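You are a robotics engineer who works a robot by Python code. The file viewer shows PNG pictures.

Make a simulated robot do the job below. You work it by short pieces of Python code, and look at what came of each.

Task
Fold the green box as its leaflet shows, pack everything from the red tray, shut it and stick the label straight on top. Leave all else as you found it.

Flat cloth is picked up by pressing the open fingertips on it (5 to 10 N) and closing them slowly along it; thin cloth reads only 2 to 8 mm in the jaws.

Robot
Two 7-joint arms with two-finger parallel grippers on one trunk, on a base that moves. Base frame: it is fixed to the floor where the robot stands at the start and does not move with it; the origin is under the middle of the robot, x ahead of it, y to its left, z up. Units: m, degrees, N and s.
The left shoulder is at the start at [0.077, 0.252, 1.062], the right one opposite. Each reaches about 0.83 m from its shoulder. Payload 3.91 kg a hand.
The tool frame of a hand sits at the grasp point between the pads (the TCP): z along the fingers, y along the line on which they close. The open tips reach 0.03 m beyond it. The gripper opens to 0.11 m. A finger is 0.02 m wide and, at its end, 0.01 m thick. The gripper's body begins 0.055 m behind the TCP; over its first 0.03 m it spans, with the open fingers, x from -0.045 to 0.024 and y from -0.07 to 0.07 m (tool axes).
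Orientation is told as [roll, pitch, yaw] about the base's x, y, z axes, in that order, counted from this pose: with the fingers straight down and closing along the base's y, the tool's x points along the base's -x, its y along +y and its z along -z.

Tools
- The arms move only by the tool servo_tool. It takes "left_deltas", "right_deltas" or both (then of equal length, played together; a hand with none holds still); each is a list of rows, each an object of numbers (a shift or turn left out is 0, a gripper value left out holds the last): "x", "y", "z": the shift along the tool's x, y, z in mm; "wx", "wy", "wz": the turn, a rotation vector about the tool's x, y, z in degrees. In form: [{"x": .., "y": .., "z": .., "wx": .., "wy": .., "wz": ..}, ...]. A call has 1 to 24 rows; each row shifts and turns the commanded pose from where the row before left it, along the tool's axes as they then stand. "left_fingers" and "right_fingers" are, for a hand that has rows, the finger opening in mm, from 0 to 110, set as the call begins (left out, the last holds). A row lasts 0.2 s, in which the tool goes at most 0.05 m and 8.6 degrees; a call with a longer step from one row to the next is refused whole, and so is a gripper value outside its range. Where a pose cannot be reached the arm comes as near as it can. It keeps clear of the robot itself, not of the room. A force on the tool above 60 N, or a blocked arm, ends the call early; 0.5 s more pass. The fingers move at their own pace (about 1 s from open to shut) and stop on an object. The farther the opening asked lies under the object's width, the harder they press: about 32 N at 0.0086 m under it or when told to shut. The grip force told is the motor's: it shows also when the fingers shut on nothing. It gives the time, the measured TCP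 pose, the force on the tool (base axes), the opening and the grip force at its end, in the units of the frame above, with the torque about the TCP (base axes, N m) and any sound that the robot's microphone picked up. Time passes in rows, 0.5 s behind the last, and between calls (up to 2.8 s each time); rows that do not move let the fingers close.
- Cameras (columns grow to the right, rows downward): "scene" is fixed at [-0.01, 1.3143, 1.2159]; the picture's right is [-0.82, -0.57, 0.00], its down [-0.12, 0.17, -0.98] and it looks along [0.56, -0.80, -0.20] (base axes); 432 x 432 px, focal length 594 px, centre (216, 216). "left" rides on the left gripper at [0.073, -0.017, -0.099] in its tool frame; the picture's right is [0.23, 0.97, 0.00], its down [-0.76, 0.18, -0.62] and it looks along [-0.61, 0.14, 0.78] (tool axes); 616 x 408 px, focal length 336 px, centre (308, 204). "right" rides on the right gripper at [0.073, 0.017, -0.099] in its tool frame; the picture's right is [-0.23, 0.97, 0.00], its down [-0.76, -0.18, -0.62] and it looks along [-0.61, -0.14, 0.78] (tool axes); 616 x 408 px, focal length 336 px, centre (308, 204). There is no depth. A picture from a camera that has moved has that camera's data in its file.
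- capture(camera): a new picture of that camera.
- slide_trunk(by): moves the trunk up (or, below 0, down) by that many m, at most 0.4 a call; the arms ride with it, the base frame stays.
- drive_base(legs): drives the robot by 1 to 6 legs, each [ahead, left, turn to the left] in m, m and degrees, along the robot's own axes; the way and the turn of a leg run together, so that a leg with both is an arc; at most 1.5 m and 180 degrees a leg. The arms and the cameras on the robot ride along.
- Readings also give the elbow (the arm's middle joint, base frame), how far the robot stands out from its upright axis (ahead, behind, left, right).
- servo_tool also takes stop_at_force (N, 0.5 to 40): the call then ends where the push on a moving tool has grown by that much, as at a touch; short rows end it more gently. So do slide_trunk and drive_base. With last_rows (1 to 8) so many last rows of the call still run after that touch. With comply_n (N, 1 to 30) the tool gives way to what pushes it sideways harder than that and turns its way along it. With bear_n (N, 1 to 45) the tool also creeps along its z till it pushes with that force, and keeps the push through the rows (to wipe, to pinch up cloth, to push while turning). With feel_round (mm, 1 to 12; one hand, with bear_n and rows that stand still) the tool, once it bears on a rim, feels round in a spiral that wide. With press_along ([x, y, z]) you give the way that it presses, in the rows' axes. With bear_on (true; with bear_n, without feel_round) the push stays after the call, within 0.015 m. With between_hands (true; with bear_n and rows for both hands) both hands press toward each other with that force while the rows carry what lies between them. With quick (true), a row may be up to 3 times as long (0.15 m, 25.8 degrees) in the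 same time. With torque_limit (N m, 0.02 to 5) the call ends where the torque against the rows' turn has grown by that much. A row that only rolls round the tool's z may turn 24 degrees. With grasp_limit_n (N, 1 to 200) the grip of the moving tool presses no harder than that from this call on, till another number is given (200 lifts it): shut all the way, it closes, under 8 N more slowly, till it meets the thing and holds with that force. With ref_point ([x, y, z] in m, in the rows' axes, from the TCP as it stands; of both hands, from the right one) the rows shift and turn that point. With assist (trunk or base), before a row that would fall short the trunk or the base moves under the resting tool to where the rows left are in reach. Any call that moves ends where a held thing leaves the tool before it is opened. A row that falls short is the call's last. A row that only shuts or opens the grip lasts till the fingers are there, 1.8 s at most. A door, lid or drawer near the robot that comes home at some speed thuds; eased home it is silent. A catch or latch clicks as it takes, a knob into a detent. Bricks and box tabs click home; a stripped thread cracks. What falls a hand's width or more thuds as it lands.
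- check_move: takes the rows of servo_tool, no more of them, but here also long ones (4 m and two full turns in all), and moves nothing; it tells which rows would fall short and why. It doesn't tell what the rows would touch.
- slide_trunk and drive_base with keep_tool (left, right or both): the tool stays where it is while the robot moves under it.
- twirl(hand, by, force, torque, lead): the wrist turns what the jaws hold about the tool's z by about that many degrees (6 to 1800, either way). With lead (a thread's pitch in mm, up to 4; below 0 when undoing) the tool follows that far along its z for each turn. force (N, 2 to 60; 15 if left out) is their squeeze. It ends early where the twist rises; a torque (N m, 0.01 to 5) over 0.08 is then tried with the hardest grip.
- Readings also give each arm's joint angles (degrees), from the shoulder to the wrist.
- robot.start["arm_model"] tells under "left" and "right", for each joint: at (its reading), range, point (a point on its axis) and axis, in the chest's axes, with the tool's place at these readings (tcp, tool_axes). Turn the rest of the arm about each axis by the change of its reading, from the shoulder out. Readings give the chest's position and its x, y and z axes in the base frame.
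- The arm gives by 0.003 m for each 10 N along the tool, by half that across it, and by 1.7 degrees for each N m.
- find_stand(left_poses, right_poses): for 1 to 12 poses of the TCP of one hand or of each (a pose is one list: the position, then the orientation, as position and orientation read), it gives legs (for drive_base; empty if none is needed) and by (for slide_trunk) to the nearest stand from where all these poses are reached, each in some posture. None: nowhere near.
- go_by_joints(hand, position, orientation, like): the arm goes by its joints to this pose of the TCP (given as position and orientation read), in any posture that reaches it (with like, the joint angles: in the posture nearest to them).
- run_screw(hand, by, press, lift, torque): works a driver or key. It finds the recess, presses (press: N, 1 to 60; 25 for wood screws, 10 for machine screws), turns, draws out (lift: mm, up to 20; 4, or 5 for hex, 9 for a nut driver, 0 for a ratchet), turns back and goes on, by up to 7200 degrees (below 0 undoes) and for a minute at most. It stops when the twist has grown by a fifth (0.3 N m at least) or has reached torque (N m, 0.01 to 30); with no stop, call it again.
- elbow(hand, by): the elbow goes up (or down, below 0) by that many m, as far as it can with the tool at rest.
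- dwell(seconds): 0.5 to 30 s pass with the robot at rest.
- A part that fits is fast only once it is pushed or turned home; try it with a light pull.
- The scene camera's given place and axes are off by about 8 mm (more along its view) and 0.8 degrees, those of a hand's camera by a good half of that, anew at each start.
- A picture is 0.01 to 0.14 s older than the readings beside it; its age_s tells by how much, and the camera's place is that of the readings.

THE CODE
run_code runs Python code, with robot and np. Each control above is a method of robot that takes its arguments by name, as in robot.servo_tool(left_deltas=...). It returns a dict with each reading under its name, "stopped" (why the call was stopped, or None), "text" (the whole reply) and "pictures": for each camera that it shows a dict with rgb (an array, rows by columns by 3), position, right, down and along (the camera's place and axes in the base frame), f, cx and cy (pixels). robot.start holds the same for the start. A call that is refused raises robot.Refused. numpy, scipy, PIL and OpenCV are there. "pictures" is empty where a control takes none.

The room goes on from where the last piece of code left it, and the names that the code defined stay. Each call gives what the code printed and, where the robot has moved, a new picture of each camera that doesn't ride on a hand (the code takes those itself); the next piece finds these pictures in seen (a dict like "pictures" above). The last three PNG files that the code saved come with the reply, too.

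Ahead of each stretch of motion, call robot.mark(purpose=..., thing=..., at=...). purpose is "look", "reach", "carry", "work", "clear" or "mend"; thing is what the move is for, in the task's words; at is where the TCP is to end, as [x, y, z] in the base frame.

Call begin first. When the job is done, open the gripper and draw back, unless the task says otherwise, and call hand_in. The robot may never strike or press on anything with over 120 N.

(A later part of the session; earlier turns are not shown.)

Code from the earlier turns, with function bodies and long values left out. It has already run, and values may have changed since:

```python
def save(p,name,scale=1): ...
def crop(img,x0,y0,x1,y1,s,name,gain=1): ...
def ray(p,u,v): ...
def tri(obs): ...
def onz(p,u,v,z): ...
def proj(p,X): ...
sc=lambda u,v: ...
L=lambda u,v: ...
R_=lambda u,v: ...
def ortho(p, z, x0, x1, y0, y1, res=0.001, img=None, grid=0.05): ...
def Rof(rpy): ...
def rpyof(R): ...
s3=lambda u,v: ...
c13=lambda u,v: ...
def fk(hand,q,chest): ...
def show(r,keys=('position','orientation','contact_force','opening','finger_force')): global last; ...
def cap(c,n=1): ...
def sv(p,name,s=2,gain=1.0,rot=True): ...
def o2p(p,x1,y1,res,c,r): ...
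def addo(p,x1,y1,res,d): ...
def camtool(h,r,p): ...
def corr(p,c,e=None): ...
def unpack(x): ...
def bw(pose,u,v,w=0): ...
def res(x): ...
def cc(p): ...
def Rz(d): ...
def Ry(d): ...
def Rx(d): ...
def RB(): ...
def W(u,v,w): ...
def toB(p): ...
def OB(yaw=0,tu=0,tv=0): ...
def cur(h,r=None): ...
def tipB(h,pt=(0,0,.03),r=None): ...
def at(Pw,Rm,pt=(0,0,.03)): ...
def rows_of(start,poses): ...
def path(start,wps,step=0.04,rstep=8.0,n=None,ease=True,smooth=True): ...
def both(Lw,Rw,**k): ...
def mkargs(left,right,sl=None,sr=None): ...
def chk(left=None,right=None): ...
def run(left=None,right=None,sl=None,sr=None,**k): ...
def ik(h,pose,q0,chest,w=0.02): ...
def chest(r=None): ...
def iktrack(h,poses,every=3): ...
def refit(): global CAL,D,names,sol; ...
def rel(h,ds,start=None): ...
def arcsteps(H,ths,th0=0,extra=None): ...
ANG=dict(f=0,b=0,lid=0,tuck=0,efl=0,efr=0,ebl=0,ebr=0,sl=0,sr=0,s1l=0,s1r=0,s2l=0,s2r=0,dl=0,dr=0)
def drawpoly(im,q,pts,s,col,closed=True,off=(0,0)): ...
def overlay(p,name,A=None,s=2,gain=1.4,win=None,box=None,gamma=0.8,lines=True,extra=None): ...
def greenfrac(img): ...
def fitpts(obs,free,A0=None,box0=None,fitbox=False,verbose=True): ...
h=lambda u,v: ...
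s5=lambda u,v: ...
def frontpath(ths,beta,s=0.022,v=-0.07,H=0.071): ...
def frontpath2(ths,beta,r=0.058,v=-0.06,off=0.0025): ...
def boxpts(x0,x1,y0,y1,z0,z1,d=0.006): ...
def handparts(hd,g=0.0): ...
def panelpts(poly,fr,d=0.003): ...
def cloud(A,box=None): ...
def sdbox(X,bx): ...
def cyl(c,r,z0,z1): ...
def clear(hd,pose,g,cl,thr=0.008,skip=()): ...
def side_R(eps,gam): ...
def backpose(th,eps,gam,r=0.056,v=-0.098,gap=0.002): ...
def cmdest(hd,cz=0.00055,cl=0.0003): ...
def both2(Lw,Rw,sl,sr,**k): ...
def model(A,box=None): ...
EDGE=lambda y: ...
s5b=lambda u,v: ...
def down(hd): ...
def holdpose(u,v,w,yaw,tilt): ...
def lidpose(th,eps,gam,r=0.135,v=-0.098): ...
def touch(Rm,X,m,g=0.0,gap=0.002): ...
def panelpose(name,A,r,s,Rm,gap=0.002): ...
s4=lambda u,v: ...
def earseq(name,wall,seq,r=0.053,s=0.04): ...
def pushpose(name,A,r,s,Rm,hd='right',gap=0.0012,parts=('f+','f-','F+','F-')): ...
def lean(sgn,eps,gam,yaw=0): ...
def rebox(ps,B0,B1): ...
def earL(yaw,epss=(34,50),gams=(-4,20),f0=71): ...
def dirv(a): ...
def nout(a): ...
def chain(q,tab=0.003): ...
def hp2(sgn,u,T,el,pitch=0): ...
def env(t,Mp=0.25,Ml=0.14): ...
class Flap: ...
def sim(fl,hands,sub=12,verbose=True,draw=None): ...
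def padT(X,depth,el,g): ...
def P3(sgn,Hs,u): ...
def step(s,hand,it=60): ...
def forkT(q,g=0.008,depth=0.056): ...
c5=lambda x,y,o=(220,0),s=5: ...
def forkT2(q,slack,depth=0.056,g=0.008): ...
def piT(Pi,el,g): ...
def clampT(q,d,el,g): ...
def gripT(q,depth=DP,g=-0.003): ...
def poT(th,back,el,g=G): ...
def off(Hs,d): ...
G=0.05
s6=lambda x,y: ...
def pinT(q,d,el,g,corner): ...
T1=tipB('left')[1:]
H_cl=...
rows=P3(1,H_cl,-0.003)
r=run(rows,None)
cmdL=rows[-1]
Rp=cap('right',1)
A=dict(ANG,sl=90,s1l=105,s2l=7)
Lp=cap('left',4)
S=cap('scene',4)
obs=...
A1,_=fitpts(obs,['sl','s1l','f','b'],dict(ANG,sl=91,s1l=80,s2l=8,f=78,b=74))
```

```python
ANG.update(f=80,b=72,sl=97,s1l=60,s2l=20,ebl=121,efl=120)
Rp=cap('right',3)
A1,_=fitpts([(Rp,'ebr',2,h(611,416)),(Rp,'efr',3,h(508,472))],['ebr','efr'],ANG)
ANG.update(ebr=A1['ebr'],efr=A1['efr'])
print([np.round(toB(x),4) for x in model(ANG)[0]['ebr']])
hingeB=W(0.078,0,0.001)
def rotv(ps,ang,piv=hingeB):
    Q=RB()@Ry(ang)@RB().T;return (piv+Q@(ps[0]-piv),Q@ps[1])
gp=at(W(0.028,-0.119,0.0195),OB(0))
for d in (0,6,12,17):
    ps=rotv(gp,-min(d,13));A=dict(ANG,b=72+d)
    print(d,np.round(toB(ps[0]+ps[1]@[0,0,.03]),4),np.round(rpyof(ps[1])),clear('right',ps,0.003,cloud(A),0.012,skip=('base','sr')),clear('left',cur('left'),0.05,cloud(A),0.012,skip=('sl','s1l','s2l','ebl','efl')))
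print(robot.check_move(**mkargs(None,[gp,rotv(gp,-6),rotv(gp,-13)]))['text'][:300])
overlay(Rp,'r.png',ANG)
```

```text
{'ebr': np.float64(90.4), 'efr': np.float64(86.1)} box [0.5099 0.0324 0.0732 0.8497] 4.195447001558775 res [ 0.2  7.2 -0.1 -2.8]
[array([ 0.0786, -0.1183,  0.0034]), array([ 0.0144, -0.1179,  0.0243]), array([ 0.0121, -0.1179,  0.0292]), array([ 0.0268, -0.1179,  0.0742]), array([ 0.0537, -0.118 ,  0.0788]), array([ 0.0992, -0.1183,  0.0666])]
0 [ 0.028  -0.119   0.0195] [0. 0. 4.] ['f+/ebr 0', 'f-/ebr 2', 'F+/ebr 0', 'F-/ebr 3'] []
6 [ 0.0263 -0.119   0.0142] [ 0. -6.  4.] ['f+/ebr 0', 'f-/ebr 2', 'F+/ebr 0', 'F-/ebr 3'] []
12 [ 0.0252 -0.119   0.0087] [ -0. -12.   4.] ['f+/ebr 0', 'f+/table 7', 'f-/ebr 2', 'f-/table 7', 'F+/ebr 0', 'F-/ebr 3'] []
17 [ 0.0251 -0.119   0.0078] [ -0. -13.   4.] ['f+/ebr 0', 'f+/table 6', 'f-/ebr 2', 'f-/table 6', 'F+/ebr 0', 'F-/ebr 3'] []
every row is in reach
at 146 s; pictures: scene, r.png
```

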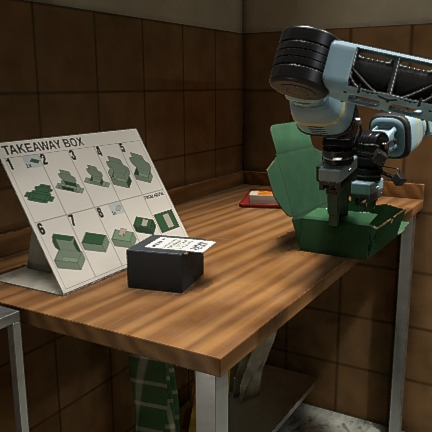

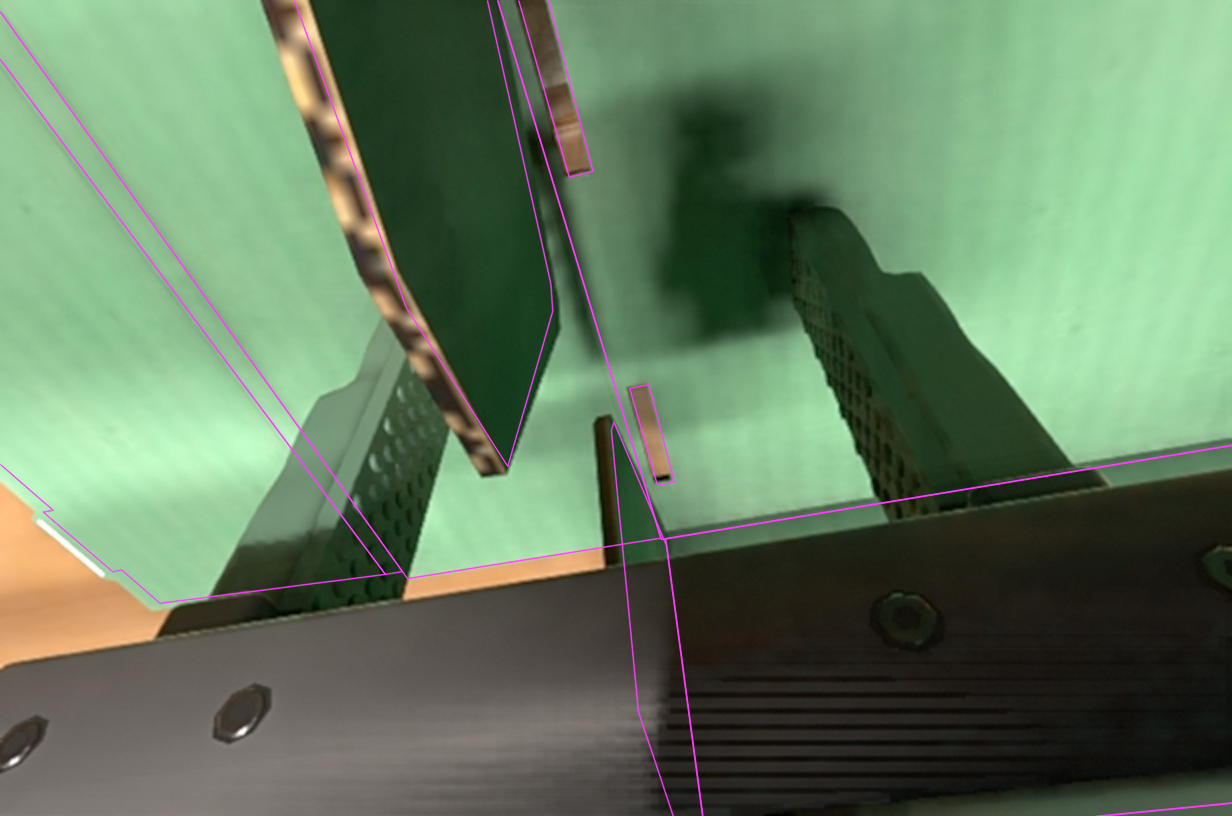

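```python
sr=cmdest('right',0.00048,0.0003)
gp=at(W(0.028,-0.1192,0.0205),OB(0))
up=(sr[0]+[0,0,0.020],sr[1])
Rr=[(sr[0]+[0,0,0.011],sr[1]),(sr[0]+[0,0,0.022],sr[1]),at(W(0.016,-0.117,0.018),OB(0)),gp]
Lr=P3(1,[(np.array([0.1035,0.062]),82,G),(np.array([0.103,0.067]),81,G),(np.array([0.103,0.070]),80,G),(np.array([0.103,0.0705]),80,G)],-0.003)
robot.mark(purpose='mend',thing='back wall of the green box, to hold it upright by its right ear',at=[float(x) for x in gp[0]])
r=run(Lr,Rr,sl=cmdL,sr=sr);cmdL=Lr[-1]
Rp=cap('right',1);overlay(Rp,'r.png',ANG)
```

```text
t 147.9 stopped None
  left [0.5, 0.1387, 0.9563] [-10.7, -0.2, 4.3] [-1.7, -3.4, 11.5] 0.0509 2.4 q [130.3, 32.2, -114.4, 118.7, -83.8, 59.4, -93.2] elb [0.4311, 0.4573, 1.2439]
  right [0.5469, -0.087, 0.8994] [0.3, 0.6, 4.6] [-0.1, -0.9, 0.5] 0.0698 0.0 q [108.1, 35.0, -97.4, 106.4, -96.6, 81.2, -112.6] elb [0.4265, -0.3664, 1.1398]
   ["left joints allow a turn about the tool's z of: [80.0, -280.0]", "right joints allow a turn about the tool's z of: [290.0, -60.0]", 'stops so far: 1, the hardest at 104 N']
   left err mm [ 0.9 -1.5  6.6] deg [-0.7 -0.3  0.1] tipB [-0.002   0.1012  0.0771] F_B [-1.9 -3.3 11.5]
   right err mm [ 0.2 -2.6 -0.8] deg [0.3 0.6 0.4] tipB [ 0.0279 -0.1216  0.0197] F_B [-0.2 -0.9  0.5]
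at 148 s; pictures: scene, r.png
```

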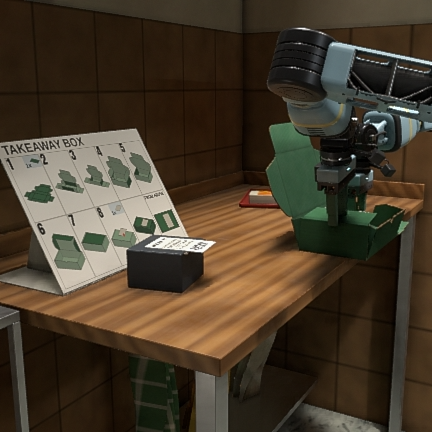

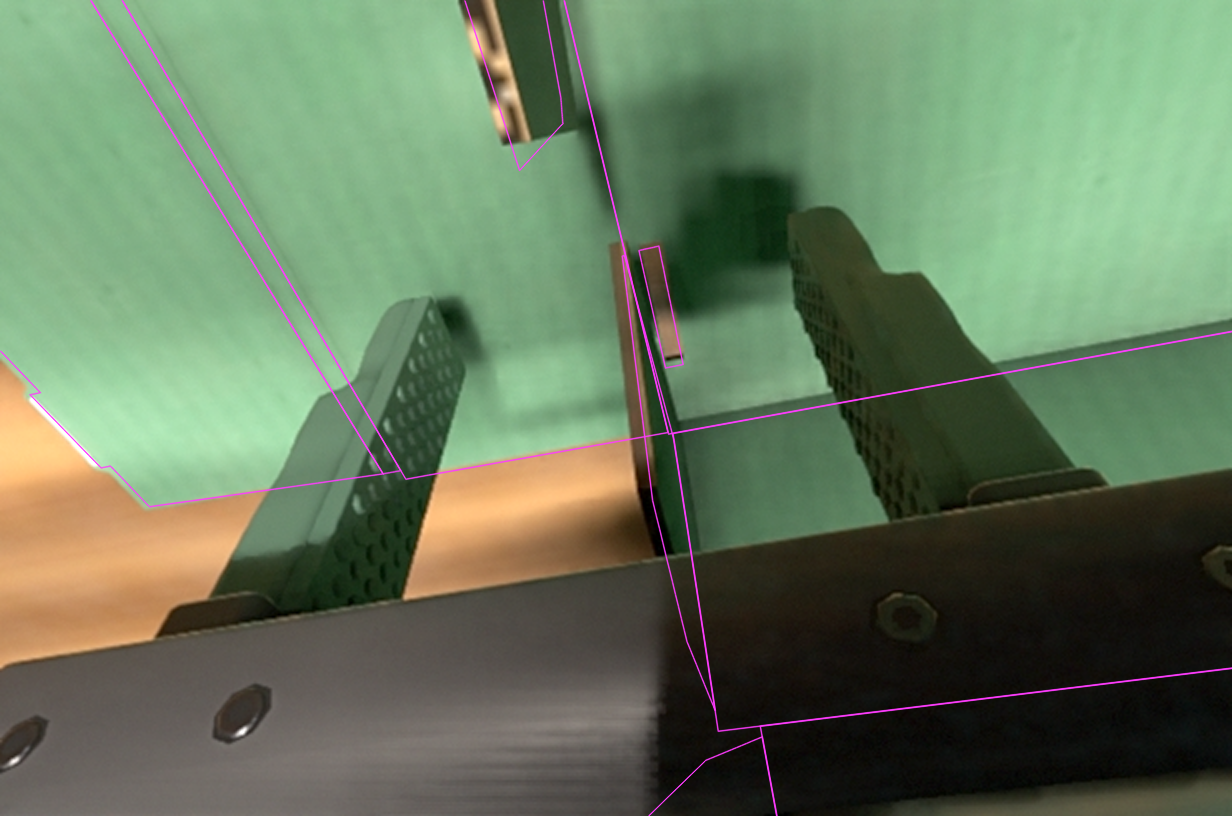

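```python
p,Rm=cur('right');g1=(p+RB()@[0,0.0022,0],Rm)
robot.mark(purpose='mend',thing='back wall of the green box, to hold it upright by its right ear',at=[float(x) for x in rotv(g1,-13)[0]])
r=run(None,[g1]*4,right_fingers=0,grasp_limit_n=9)
hb=W(0.078,0,0.0022)
Rr=[rotv(g1,-d,hb) for d in (3,8,12,14)]
if not r['stopped']:
    r=run(None,Rr,sr=g1)
if not r['stopped']:
    r=robot.servo_tool(right_deltas=[{'x':0}]*5,bear_n=28,bear_on=True,press_along=down('right'));show(r);print(tipB('right'),tipB('left'))
S=cap('scene',2);Lp=cap('left',2);Rp=cap('right',1)
A=dict(ANG,b=89)
overlay(S,'s.png',A,s=6,win=(250,110,432,280),gain=2);overlay(Lp,'l.png',A,gain=2);overlay(Rp,'r.png',A)
```

```text
t 149.9 stopped None
  left [0.5, 0.1387, 0.9559] [-10.7, -0.2, 4.3] [-1.9, -2.2, 12.0] 0.0509 2.9 q [130.2, 32.2, -114.4, 118.6, -83.9, 59.4, -93.2] elb [0.432, 0.4584, 1.2438]
  right [0.5468, -0.084, 0.8997] [0.2, 0.5, 4.6] [0.8, -0.5, 0.0] 0.0424 0.7 q [108.1, 34.4, -97.3, 106.2, -96.6, 81.4, -112.3] elb [0.426, -0.3639, 1.1389]
   ["right joints allow a turn about the tool's z of: [290.0, -60.0]", 'stops so far: 1, the hardest at 104 N']
   right err mm [0.1 0.8 0.3] deg [-0.1 -0.1  0. ] tipB [ 0.028  -0.1187  0.02  ] F_B [ 0.8 -0.6  0. ]
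t 151.6 stopped None
  left [0.4992, 0.1394, 0.956] [-10.6, -0.4, 4.4] [-1.6, -2.7, 11.5] 0.0509 2.6 q [130.2, 32.1, -114.4, 118.6, -84.0, 59.3, -93.1] elb [0.4309, 0.4559, 1.2417]
  right [0.5365, -0.0825, 0.8869] [0.1, -13.5, 4.5] [0.3, -0.2, 0.2] 0.016 0.5 q [106.7, 37.7, -100.3, 117.6, -115.0, 77.0, -100.6] elb [0.4196, -0.3788, 1.1333]
   ["right joints allow a turn about the tool's z of: [300.0, -80.0]", 'stops so far: 1, the hardest at 104 N']
   right err mm [-0.  3.  1.] deg [-0.1 -0.1 -0.1] tipB [ 0.0251 -0.1165  0.008 ] F_B [ 0.3 -0.2  0.2]
t 153.0 stopped None
  left [0.499, 0.1396, 0.9557] [-10.7, -0.4, 4.5] [1.7, -2.9, 10.8] 0.0506 2.9 q [130.1, 32.0, -114.5, 118.5, -84.2, 59.3, -92.9] elb [0.4309, 0.4559, 1.2417]
  right [0.5373, -0.0826, 0.8834] [0.2, -13.9, 4.8] [-3.6, -2.0, 28.0] 0.0025 9.5 q [106.1, 37.7, -100.4, 117.3, -115.8, 76.5, -101.0] elb [0.4178, -0.3792, 1.1283]
   ["right joints allow a turn about the tool's z of: [300.0, -80.0]", 'stops so far: 1, the hardest at 104 N']
[ 0.0261 -0.1165  0.0046] [-0.0028  0.1021  0.0765]
at 153 s; pictures: scene, s.png, l.png, r.png
```

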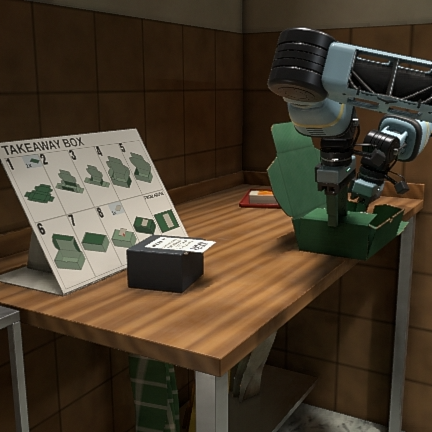

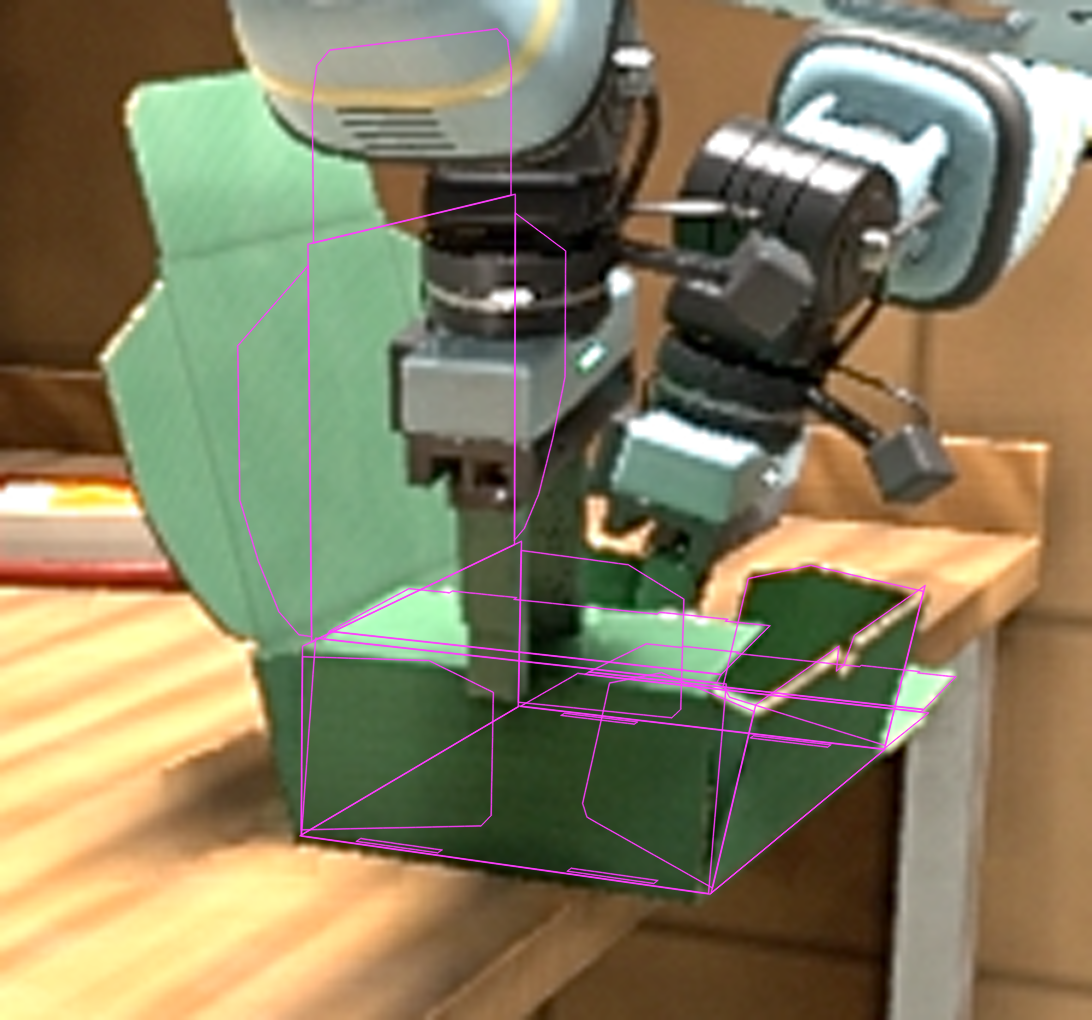

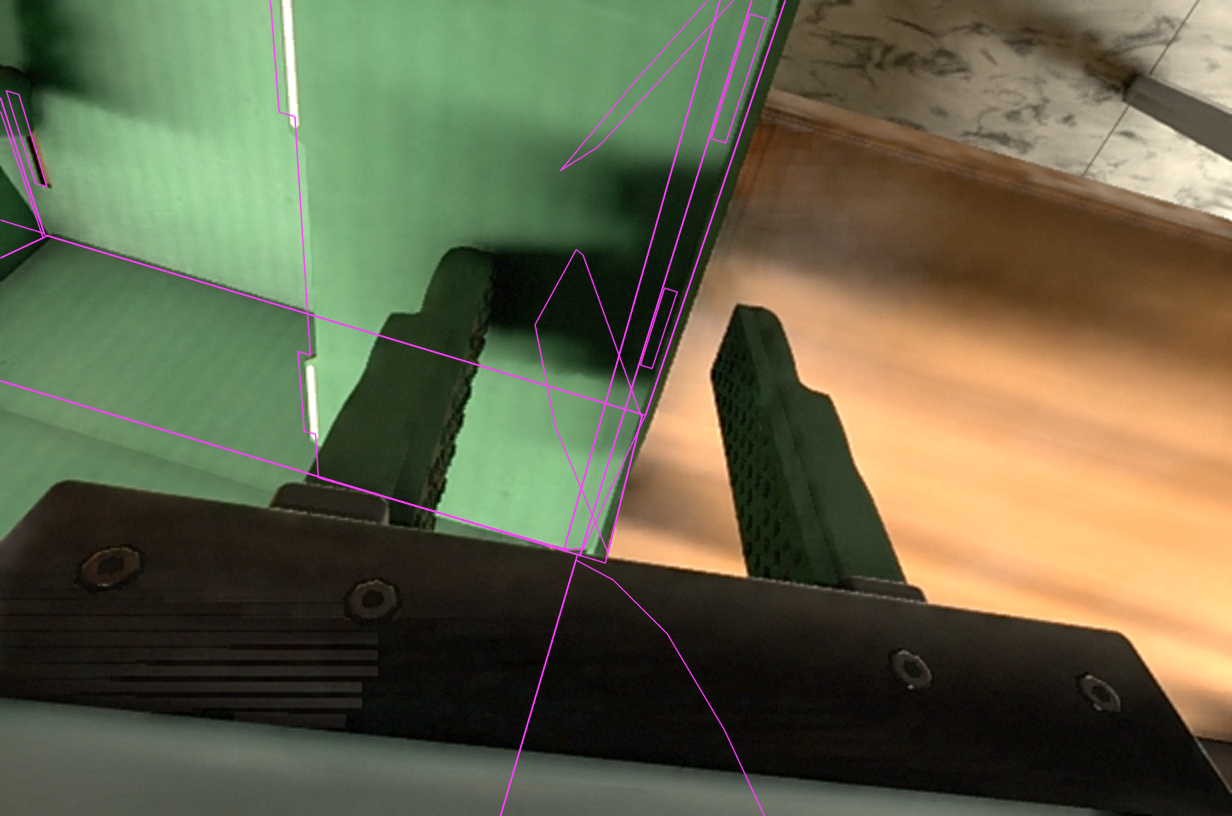

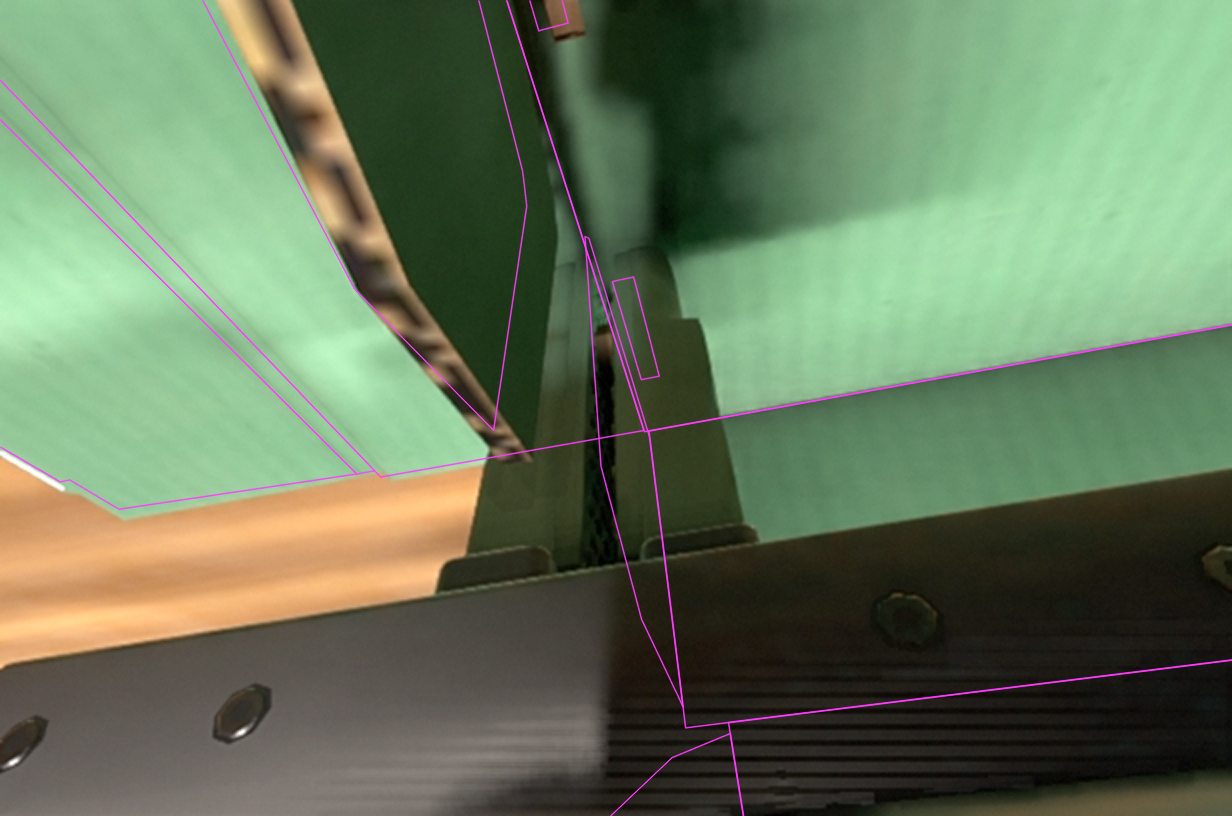

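```python
sr=cmdest('right',0.00047,0.0003);p,Rm=cur('right')
robot.mark(purpose='mend',thing='back wall of the green box, to hold it upright by its right ear',at=[float(x) for x in gp[0]])
un=(p+[0,0,0.0005],Rm)
r=run(None,[((sr[0]+un[0])/2,Rm),un],sr=sr)
print(r['right_contact_force'])
if abs(r['right_contact_force'][2])<5:
    gp=at(W(0.028,-0.1175,0.0205),OB(0))
    Rr=[rotv(gp,-11,hb),rotv(gp,-5,hb),gp]
    r=run(None,Rr,right_fingers=9)
    p,Rm=cur('right');g1=(p,Rm)
    r=robot.servo_tool(right_deltas=[{}],right_fingers=0,grasp_limit_n=10);show(r);print(tipB('right'))
Rp=cap('right',1);overlay(Rp,'r.png',ANG)
```

```text
t 153.7 stopped None
  left [0.4992, 0.1399, 0.9558] [-10.8, -0.2, 4.5] [-2.0, -3.2, 12.9] 0.0506 2.2 q [130.2, 32.1, -114.4, 118.7, -84.0, 59.3, -92.9] elb [0.4309, 0.4559, 1.2417]
  right [0.5374, -0.0826, 0.8836] [0.3, -13.8, 4.8] [2.3, 3.4, 5.2] 0.0029 9.7 q [106.1, 37.9, -100.2, 117.6, -115.7, 76.6, -101.0] elb [0.4169, -0.3828, 1.1288]
   ["right joints allow a turn about the tool's z of: [300.0, -80.0]", 'stops so far: 1, the hardest at 104 N']
   right err mm [ 0.1 -0.  -0.3] deg [0.1 0.1 0. ] tipB [ 0.0262 -0.1165  0.0048] F_B [2.5 3.2 5.2]
[2.3, 3.4, 5.2]
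at 154 s; pictures: scene, r.png
```

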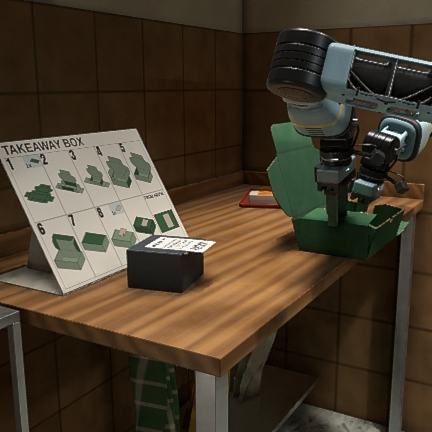

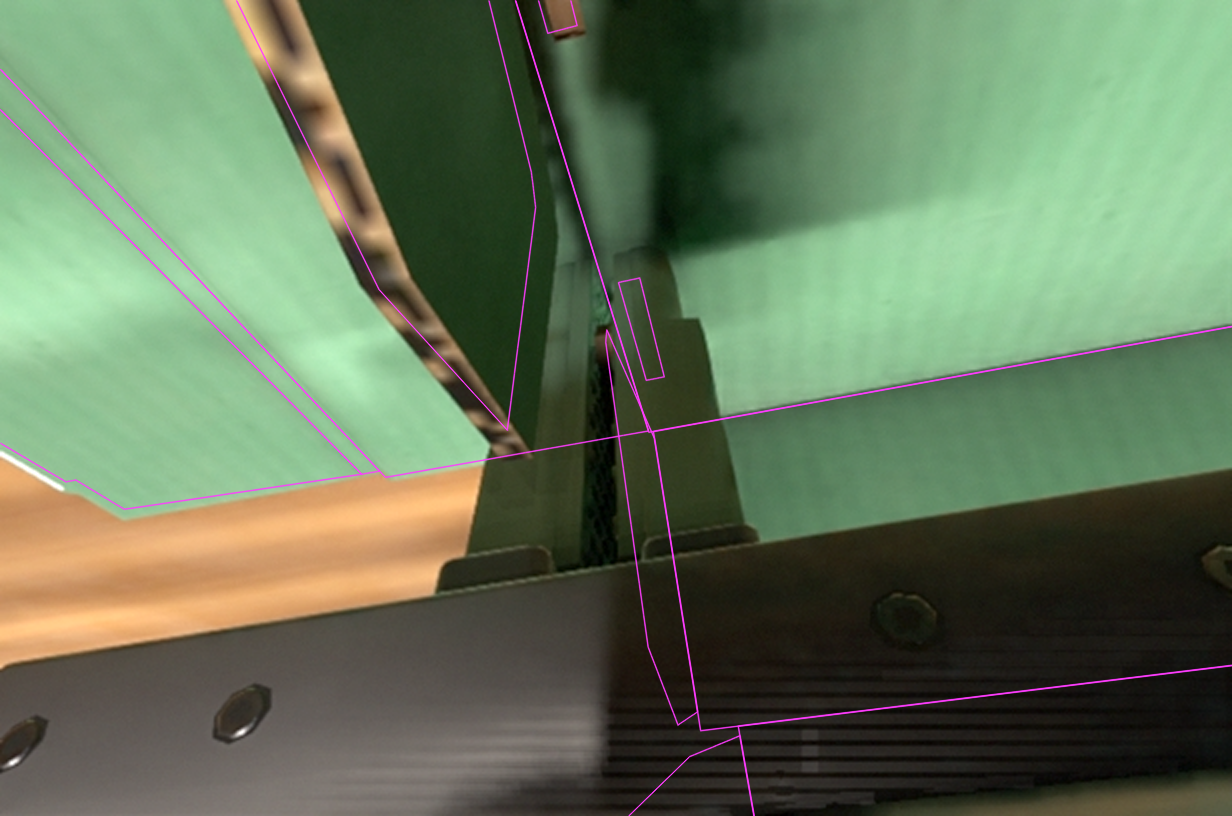

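```python
gp=at(W(0.028,-0.1175,0.0205),OB(0))
Rr=[rotv(gp,-9,hb),rotv(gp,-4,hb),gp]
r=run(None,Rr,sr=(un[0]-[0.0007,0.001,0.002],un[1]),right_fingers=9)
r=robot.servo_tool(right_deltas=[{}],right_fingers=0,grasp_limit_n=10);show(r);print(tipB('right'))
Rp=cap('right',1);overlay(Rp,'r.png',ANG)
```

```text
t 154.7 stopped None
  left [0.4992, 0.1396, 0.9556] [-10.5, -0.2, 4.5] [-1.3, -1.9, 9.5] 0.0506 1.8 q [130.2, 32.1, -114.5, 118.6, -84.0, 59.4, -93.0] elb [0.4309, 0.4559, 1.2417]
  right [0.5458, -0.0831, 0.8992] [-0.2, 0.5, 3.8] [-0.6, 0.1, 0.3] 0.0092 0.1 q [107.6, 34.3, -97.0, 106.2, -97.1, 82.0, -111.5] elb [0.4276, -0.3626, 1.1353]
   ["right joints allow a turn about the tool's z of: [290.0, -60.0]", 'stops so far: 1, the hardest at 104 N']
   right err mm [-0.6 -0.3 -1. ] deg [-0.2  0.5 -0.4] tipB [ 0.0271 -0.1179  0.0195] F_B [-0.6  0.1  0.3]
t 155.5 stopped None
  left [0.4993, 0.1397, 0.9556] [-10.6, -0.3, 4.5] [-0.1, -3.6, 11.1] 0.0506 2.4 q [130.2, 32.0, -114.5, 118.6, -84.0, 59.4, -93.0] elb [0.4309, 0.4559, 1.2417]
  right [0.5449, -0.0815, 0.899] [0.2, 0.5, 4.3] [-0.5, 3.6, 1.4] 0.0023 32.1 q [107.5, 34.4, -96.9, 106.4, -97.1, 81.6, -111.9] elb [0.4274, -0.3635, 1.1332]
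   ["right joints allow a turn about the tool's z of: [290.0, -60.0]", 'stops so far: 1, the hardest at 104 N']
[ 0.0263 -0.1161  0.0193]
at 156 s; pictures: scene, r.png
```

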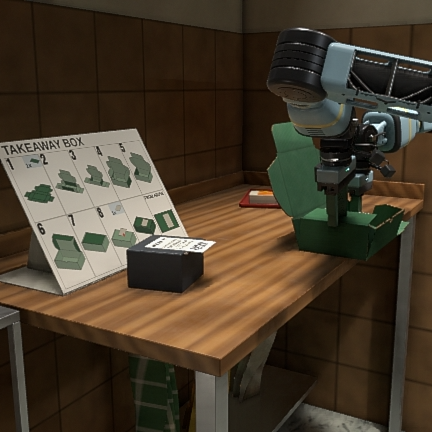

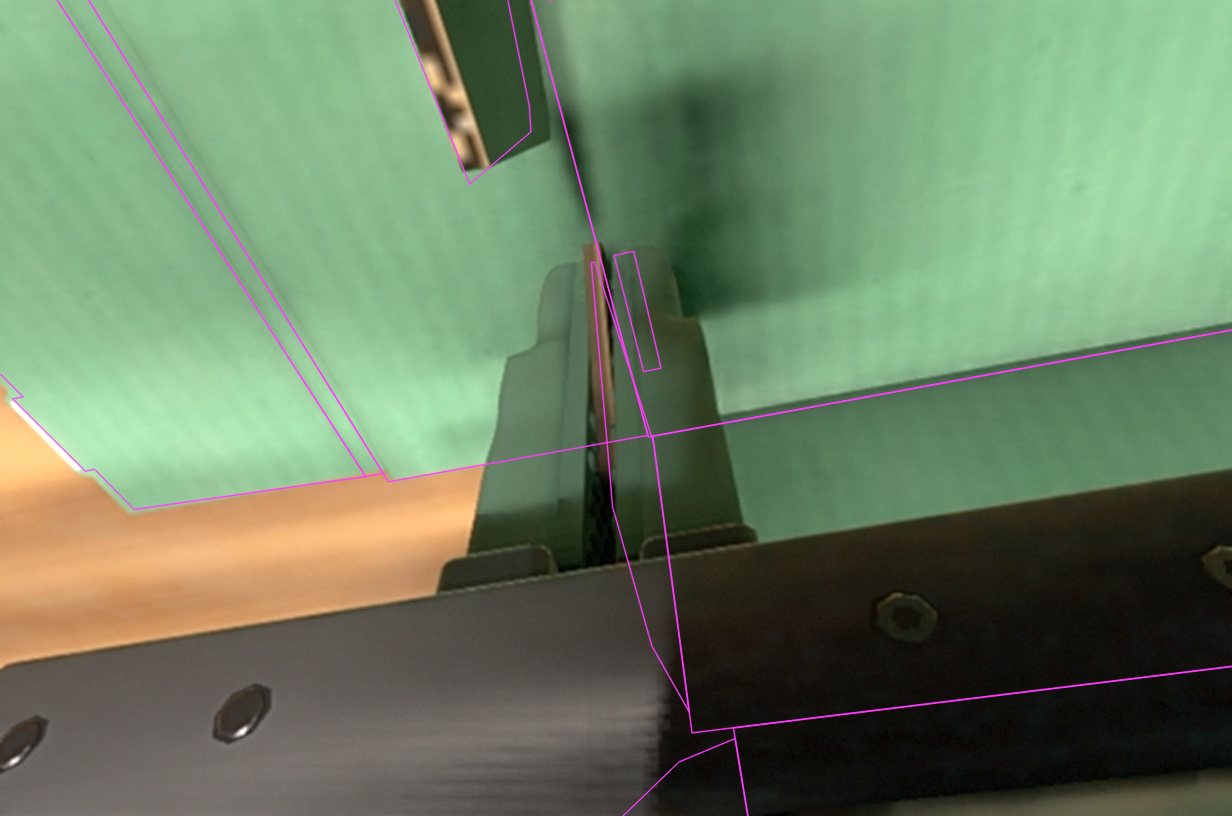

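```python
p,Rm=cur('right');g1=(p-RB()@[0,0.001,0],Rm)
Rr=[rotv(g1,-d,hb) for d in (3,7.5,11.5,14)]
robot.mark(purpose='work',thing='hold the back wall of the green box upright and the base down',at=[float(x) for x in Rr[-1][0]])
r=run(None,Rr,sr=g1,grasp_limit_n=10)
if not r['stopped']:
    r=robot.servo_tool(right_deltas=[{'x':0}]*5,bear_n=26,bear_on=True,press_along=down('right'));show(r);print(tipB('right'),tipB('left'))
S=cap('scene',2);Lp=cap('left',2);Rp=cap('right',1)
A=dict(ANG,b=87)
overlay(S,'s.png',A,s=6,win=(250,110,432,280),gain=2);overlay(Lp,'l.png',A,gain=2);overlay(Rp,'r.png',A)
```

```text
t 156.6 stopped None
  left [0.5005, 0.1418, 0.9552] [-10.5, -0.3, 4.5] [-1.7, -0.7, 11.3] 0.0502 1.6 q [130.2, 32.1, -114.5, 118.6, -84.0, 59.5, -93.1] elb [0.4309, 0.4559, 1.2417]
  right [0.539, -0.0815, 0.888] [-0.1, -13.4, 4.2] [2.7, 1.0, 7.9] 0.0032 11.5 q [106.4, 37.5, -99.7, 117.1, -114.6, 77.4, -100.9] elb [0.4171, -0.3788, 1.1308]
   ["right joints allow a turn about the tool's z of: [300.0, -80.0]", 'stops so far: 1, the hardest at 104 N']
   right err mm [4.  1.4 2.8] deg [-0.3  0.1 -0.2] tipB [ 0.0277 -0.1158  0.0091] F_B [2.8 0.8 7.9]
t 157.8 stopped None
  left [0.4994, 0.142, 0.9557] [-10.4, -0.5, 4.5] [1.0, 2.5, 12.0] 0.0501 0.0 q [130.2, 32.2, -114.6, 118.5, -84.1, 59.6, -93.0] elb [0.4287, 0.4598, 1.2422]
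  right [0.538, -0.0822, 0.8843] [-0.1, -14.2, 4.0] [-2.3, -2.5, 28.7] 0.003 10.7 q [105.7, 37.5, -100.0, 117.3, -116.3, 77.1, -100.1] elb [0.4181, -0.3788, 1.1275]
   ["right joints allow a turn about the tool's z of: [310.0, -80.0]", 'stops so far: 1, the hardest at 104 N']
[ 0.027  -0.1164  0.0055] [-0.0022  0.1046  0.0765]
at 158 s; pictures: scene, s.png, l.png, r.png
```

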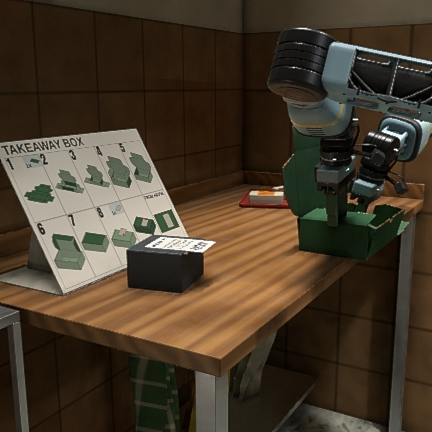

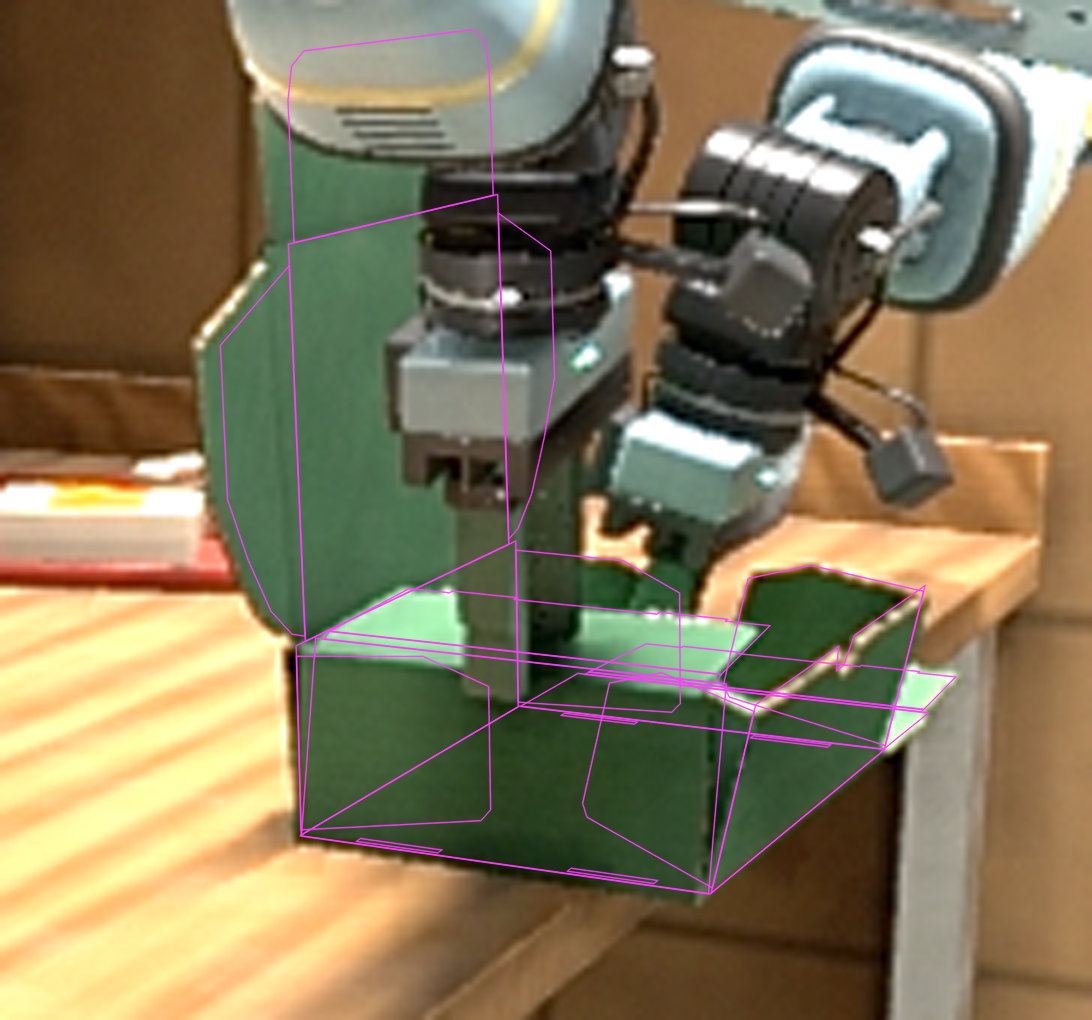

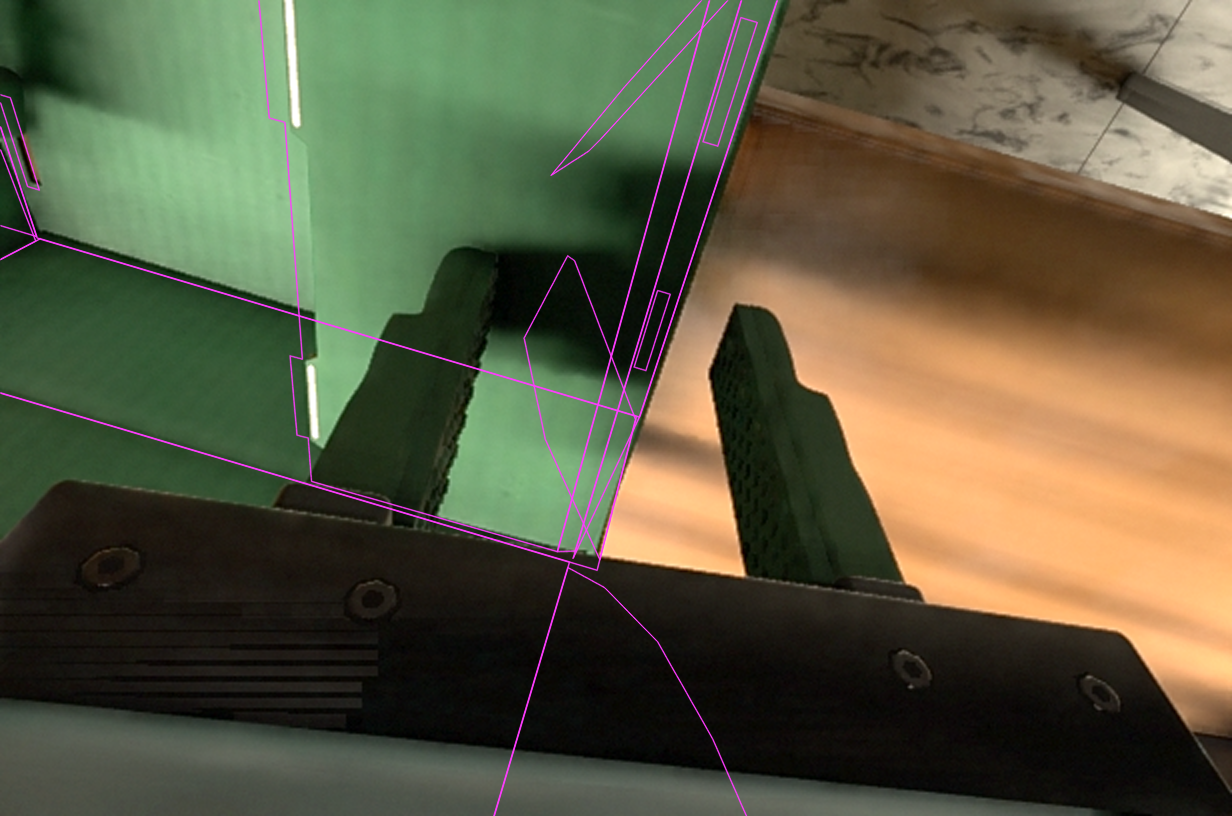

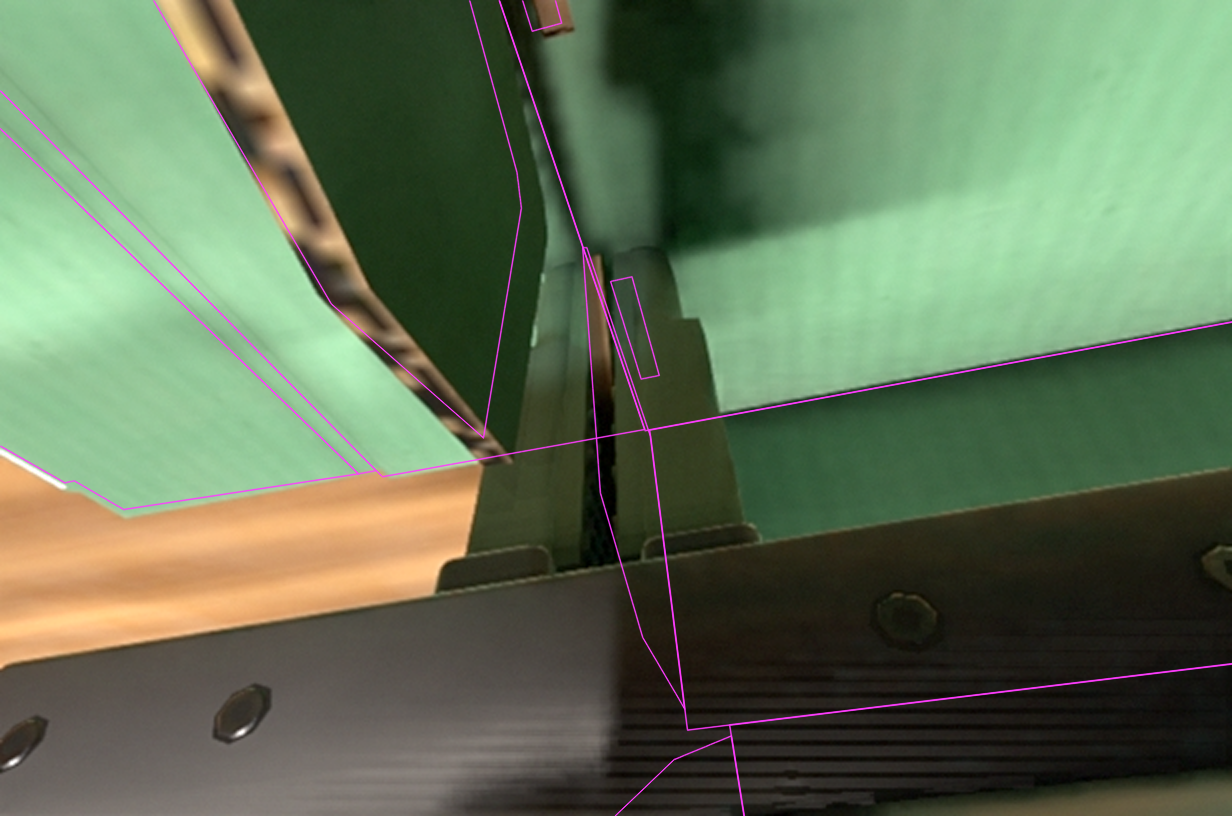

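```python
ANG.update(b=86,lid=-2,ebl=100)
H_rel=[piT(P,el,G) for P,el in [((0.083,0.084),72),((0.0845,0.090),64),((0.0855,0.0955),56),((0.086,0.0995),49)]]
rows=P3(1,H_rel,-0.003)
robot.mark(purpose='mend',thing='left inner wall of the green box, to free the ear under it',at=[float(x) for x in rows[-1][0]])
r=run(rows,None,sl=cmdL);cmdL=rows[-1]
S=cap('scene',3);Lp=cap('left',3)
A=dict(ANG,sl=90,s1l=45,s2l=15,efl=90,ebl=90)
overlay(S,'s.png',A,s=10,win=(275,180,410,270),gain=2.5,lines=False);overlay(Lp,'l.png',A,gain=2)
```

```text
t 159.8 stopped None
  left [0.4972, 0.1573, 0.9568] [-40.9, -0.1, 4.3] [0.2, 1.4, 0.9] 0.0505 0.8 q [119.4, 53.0, -110.2, 124.1, -80.1, 36.2, -113.6] elb [0.3678, 0.551, 1.1837]
  right [0.538, -0.0822, 0.8843] [-0.1, -14.2, 4.2] [-3.2, -1.4, 26.2] 0.003 10.6 q [106.1, 37.6, -99.8, 117.6, -116.2, 77.4, -100.1] elb [0.4187, -0.378, 1.1292]
   ["left joints allow a turn about the tool's z of: [60.0, -320.0]", 'stops so far: 1, the hardest at 104 N']
   left err mm [-0.5  0.9  1.4] deg [ 0.1 -0.1  0.1] tipB [-0.0034  0.1058  0.0844] F_B [0.3 1.4 0.9]
at 160 s; pictures: scene, s.png, l.png
```

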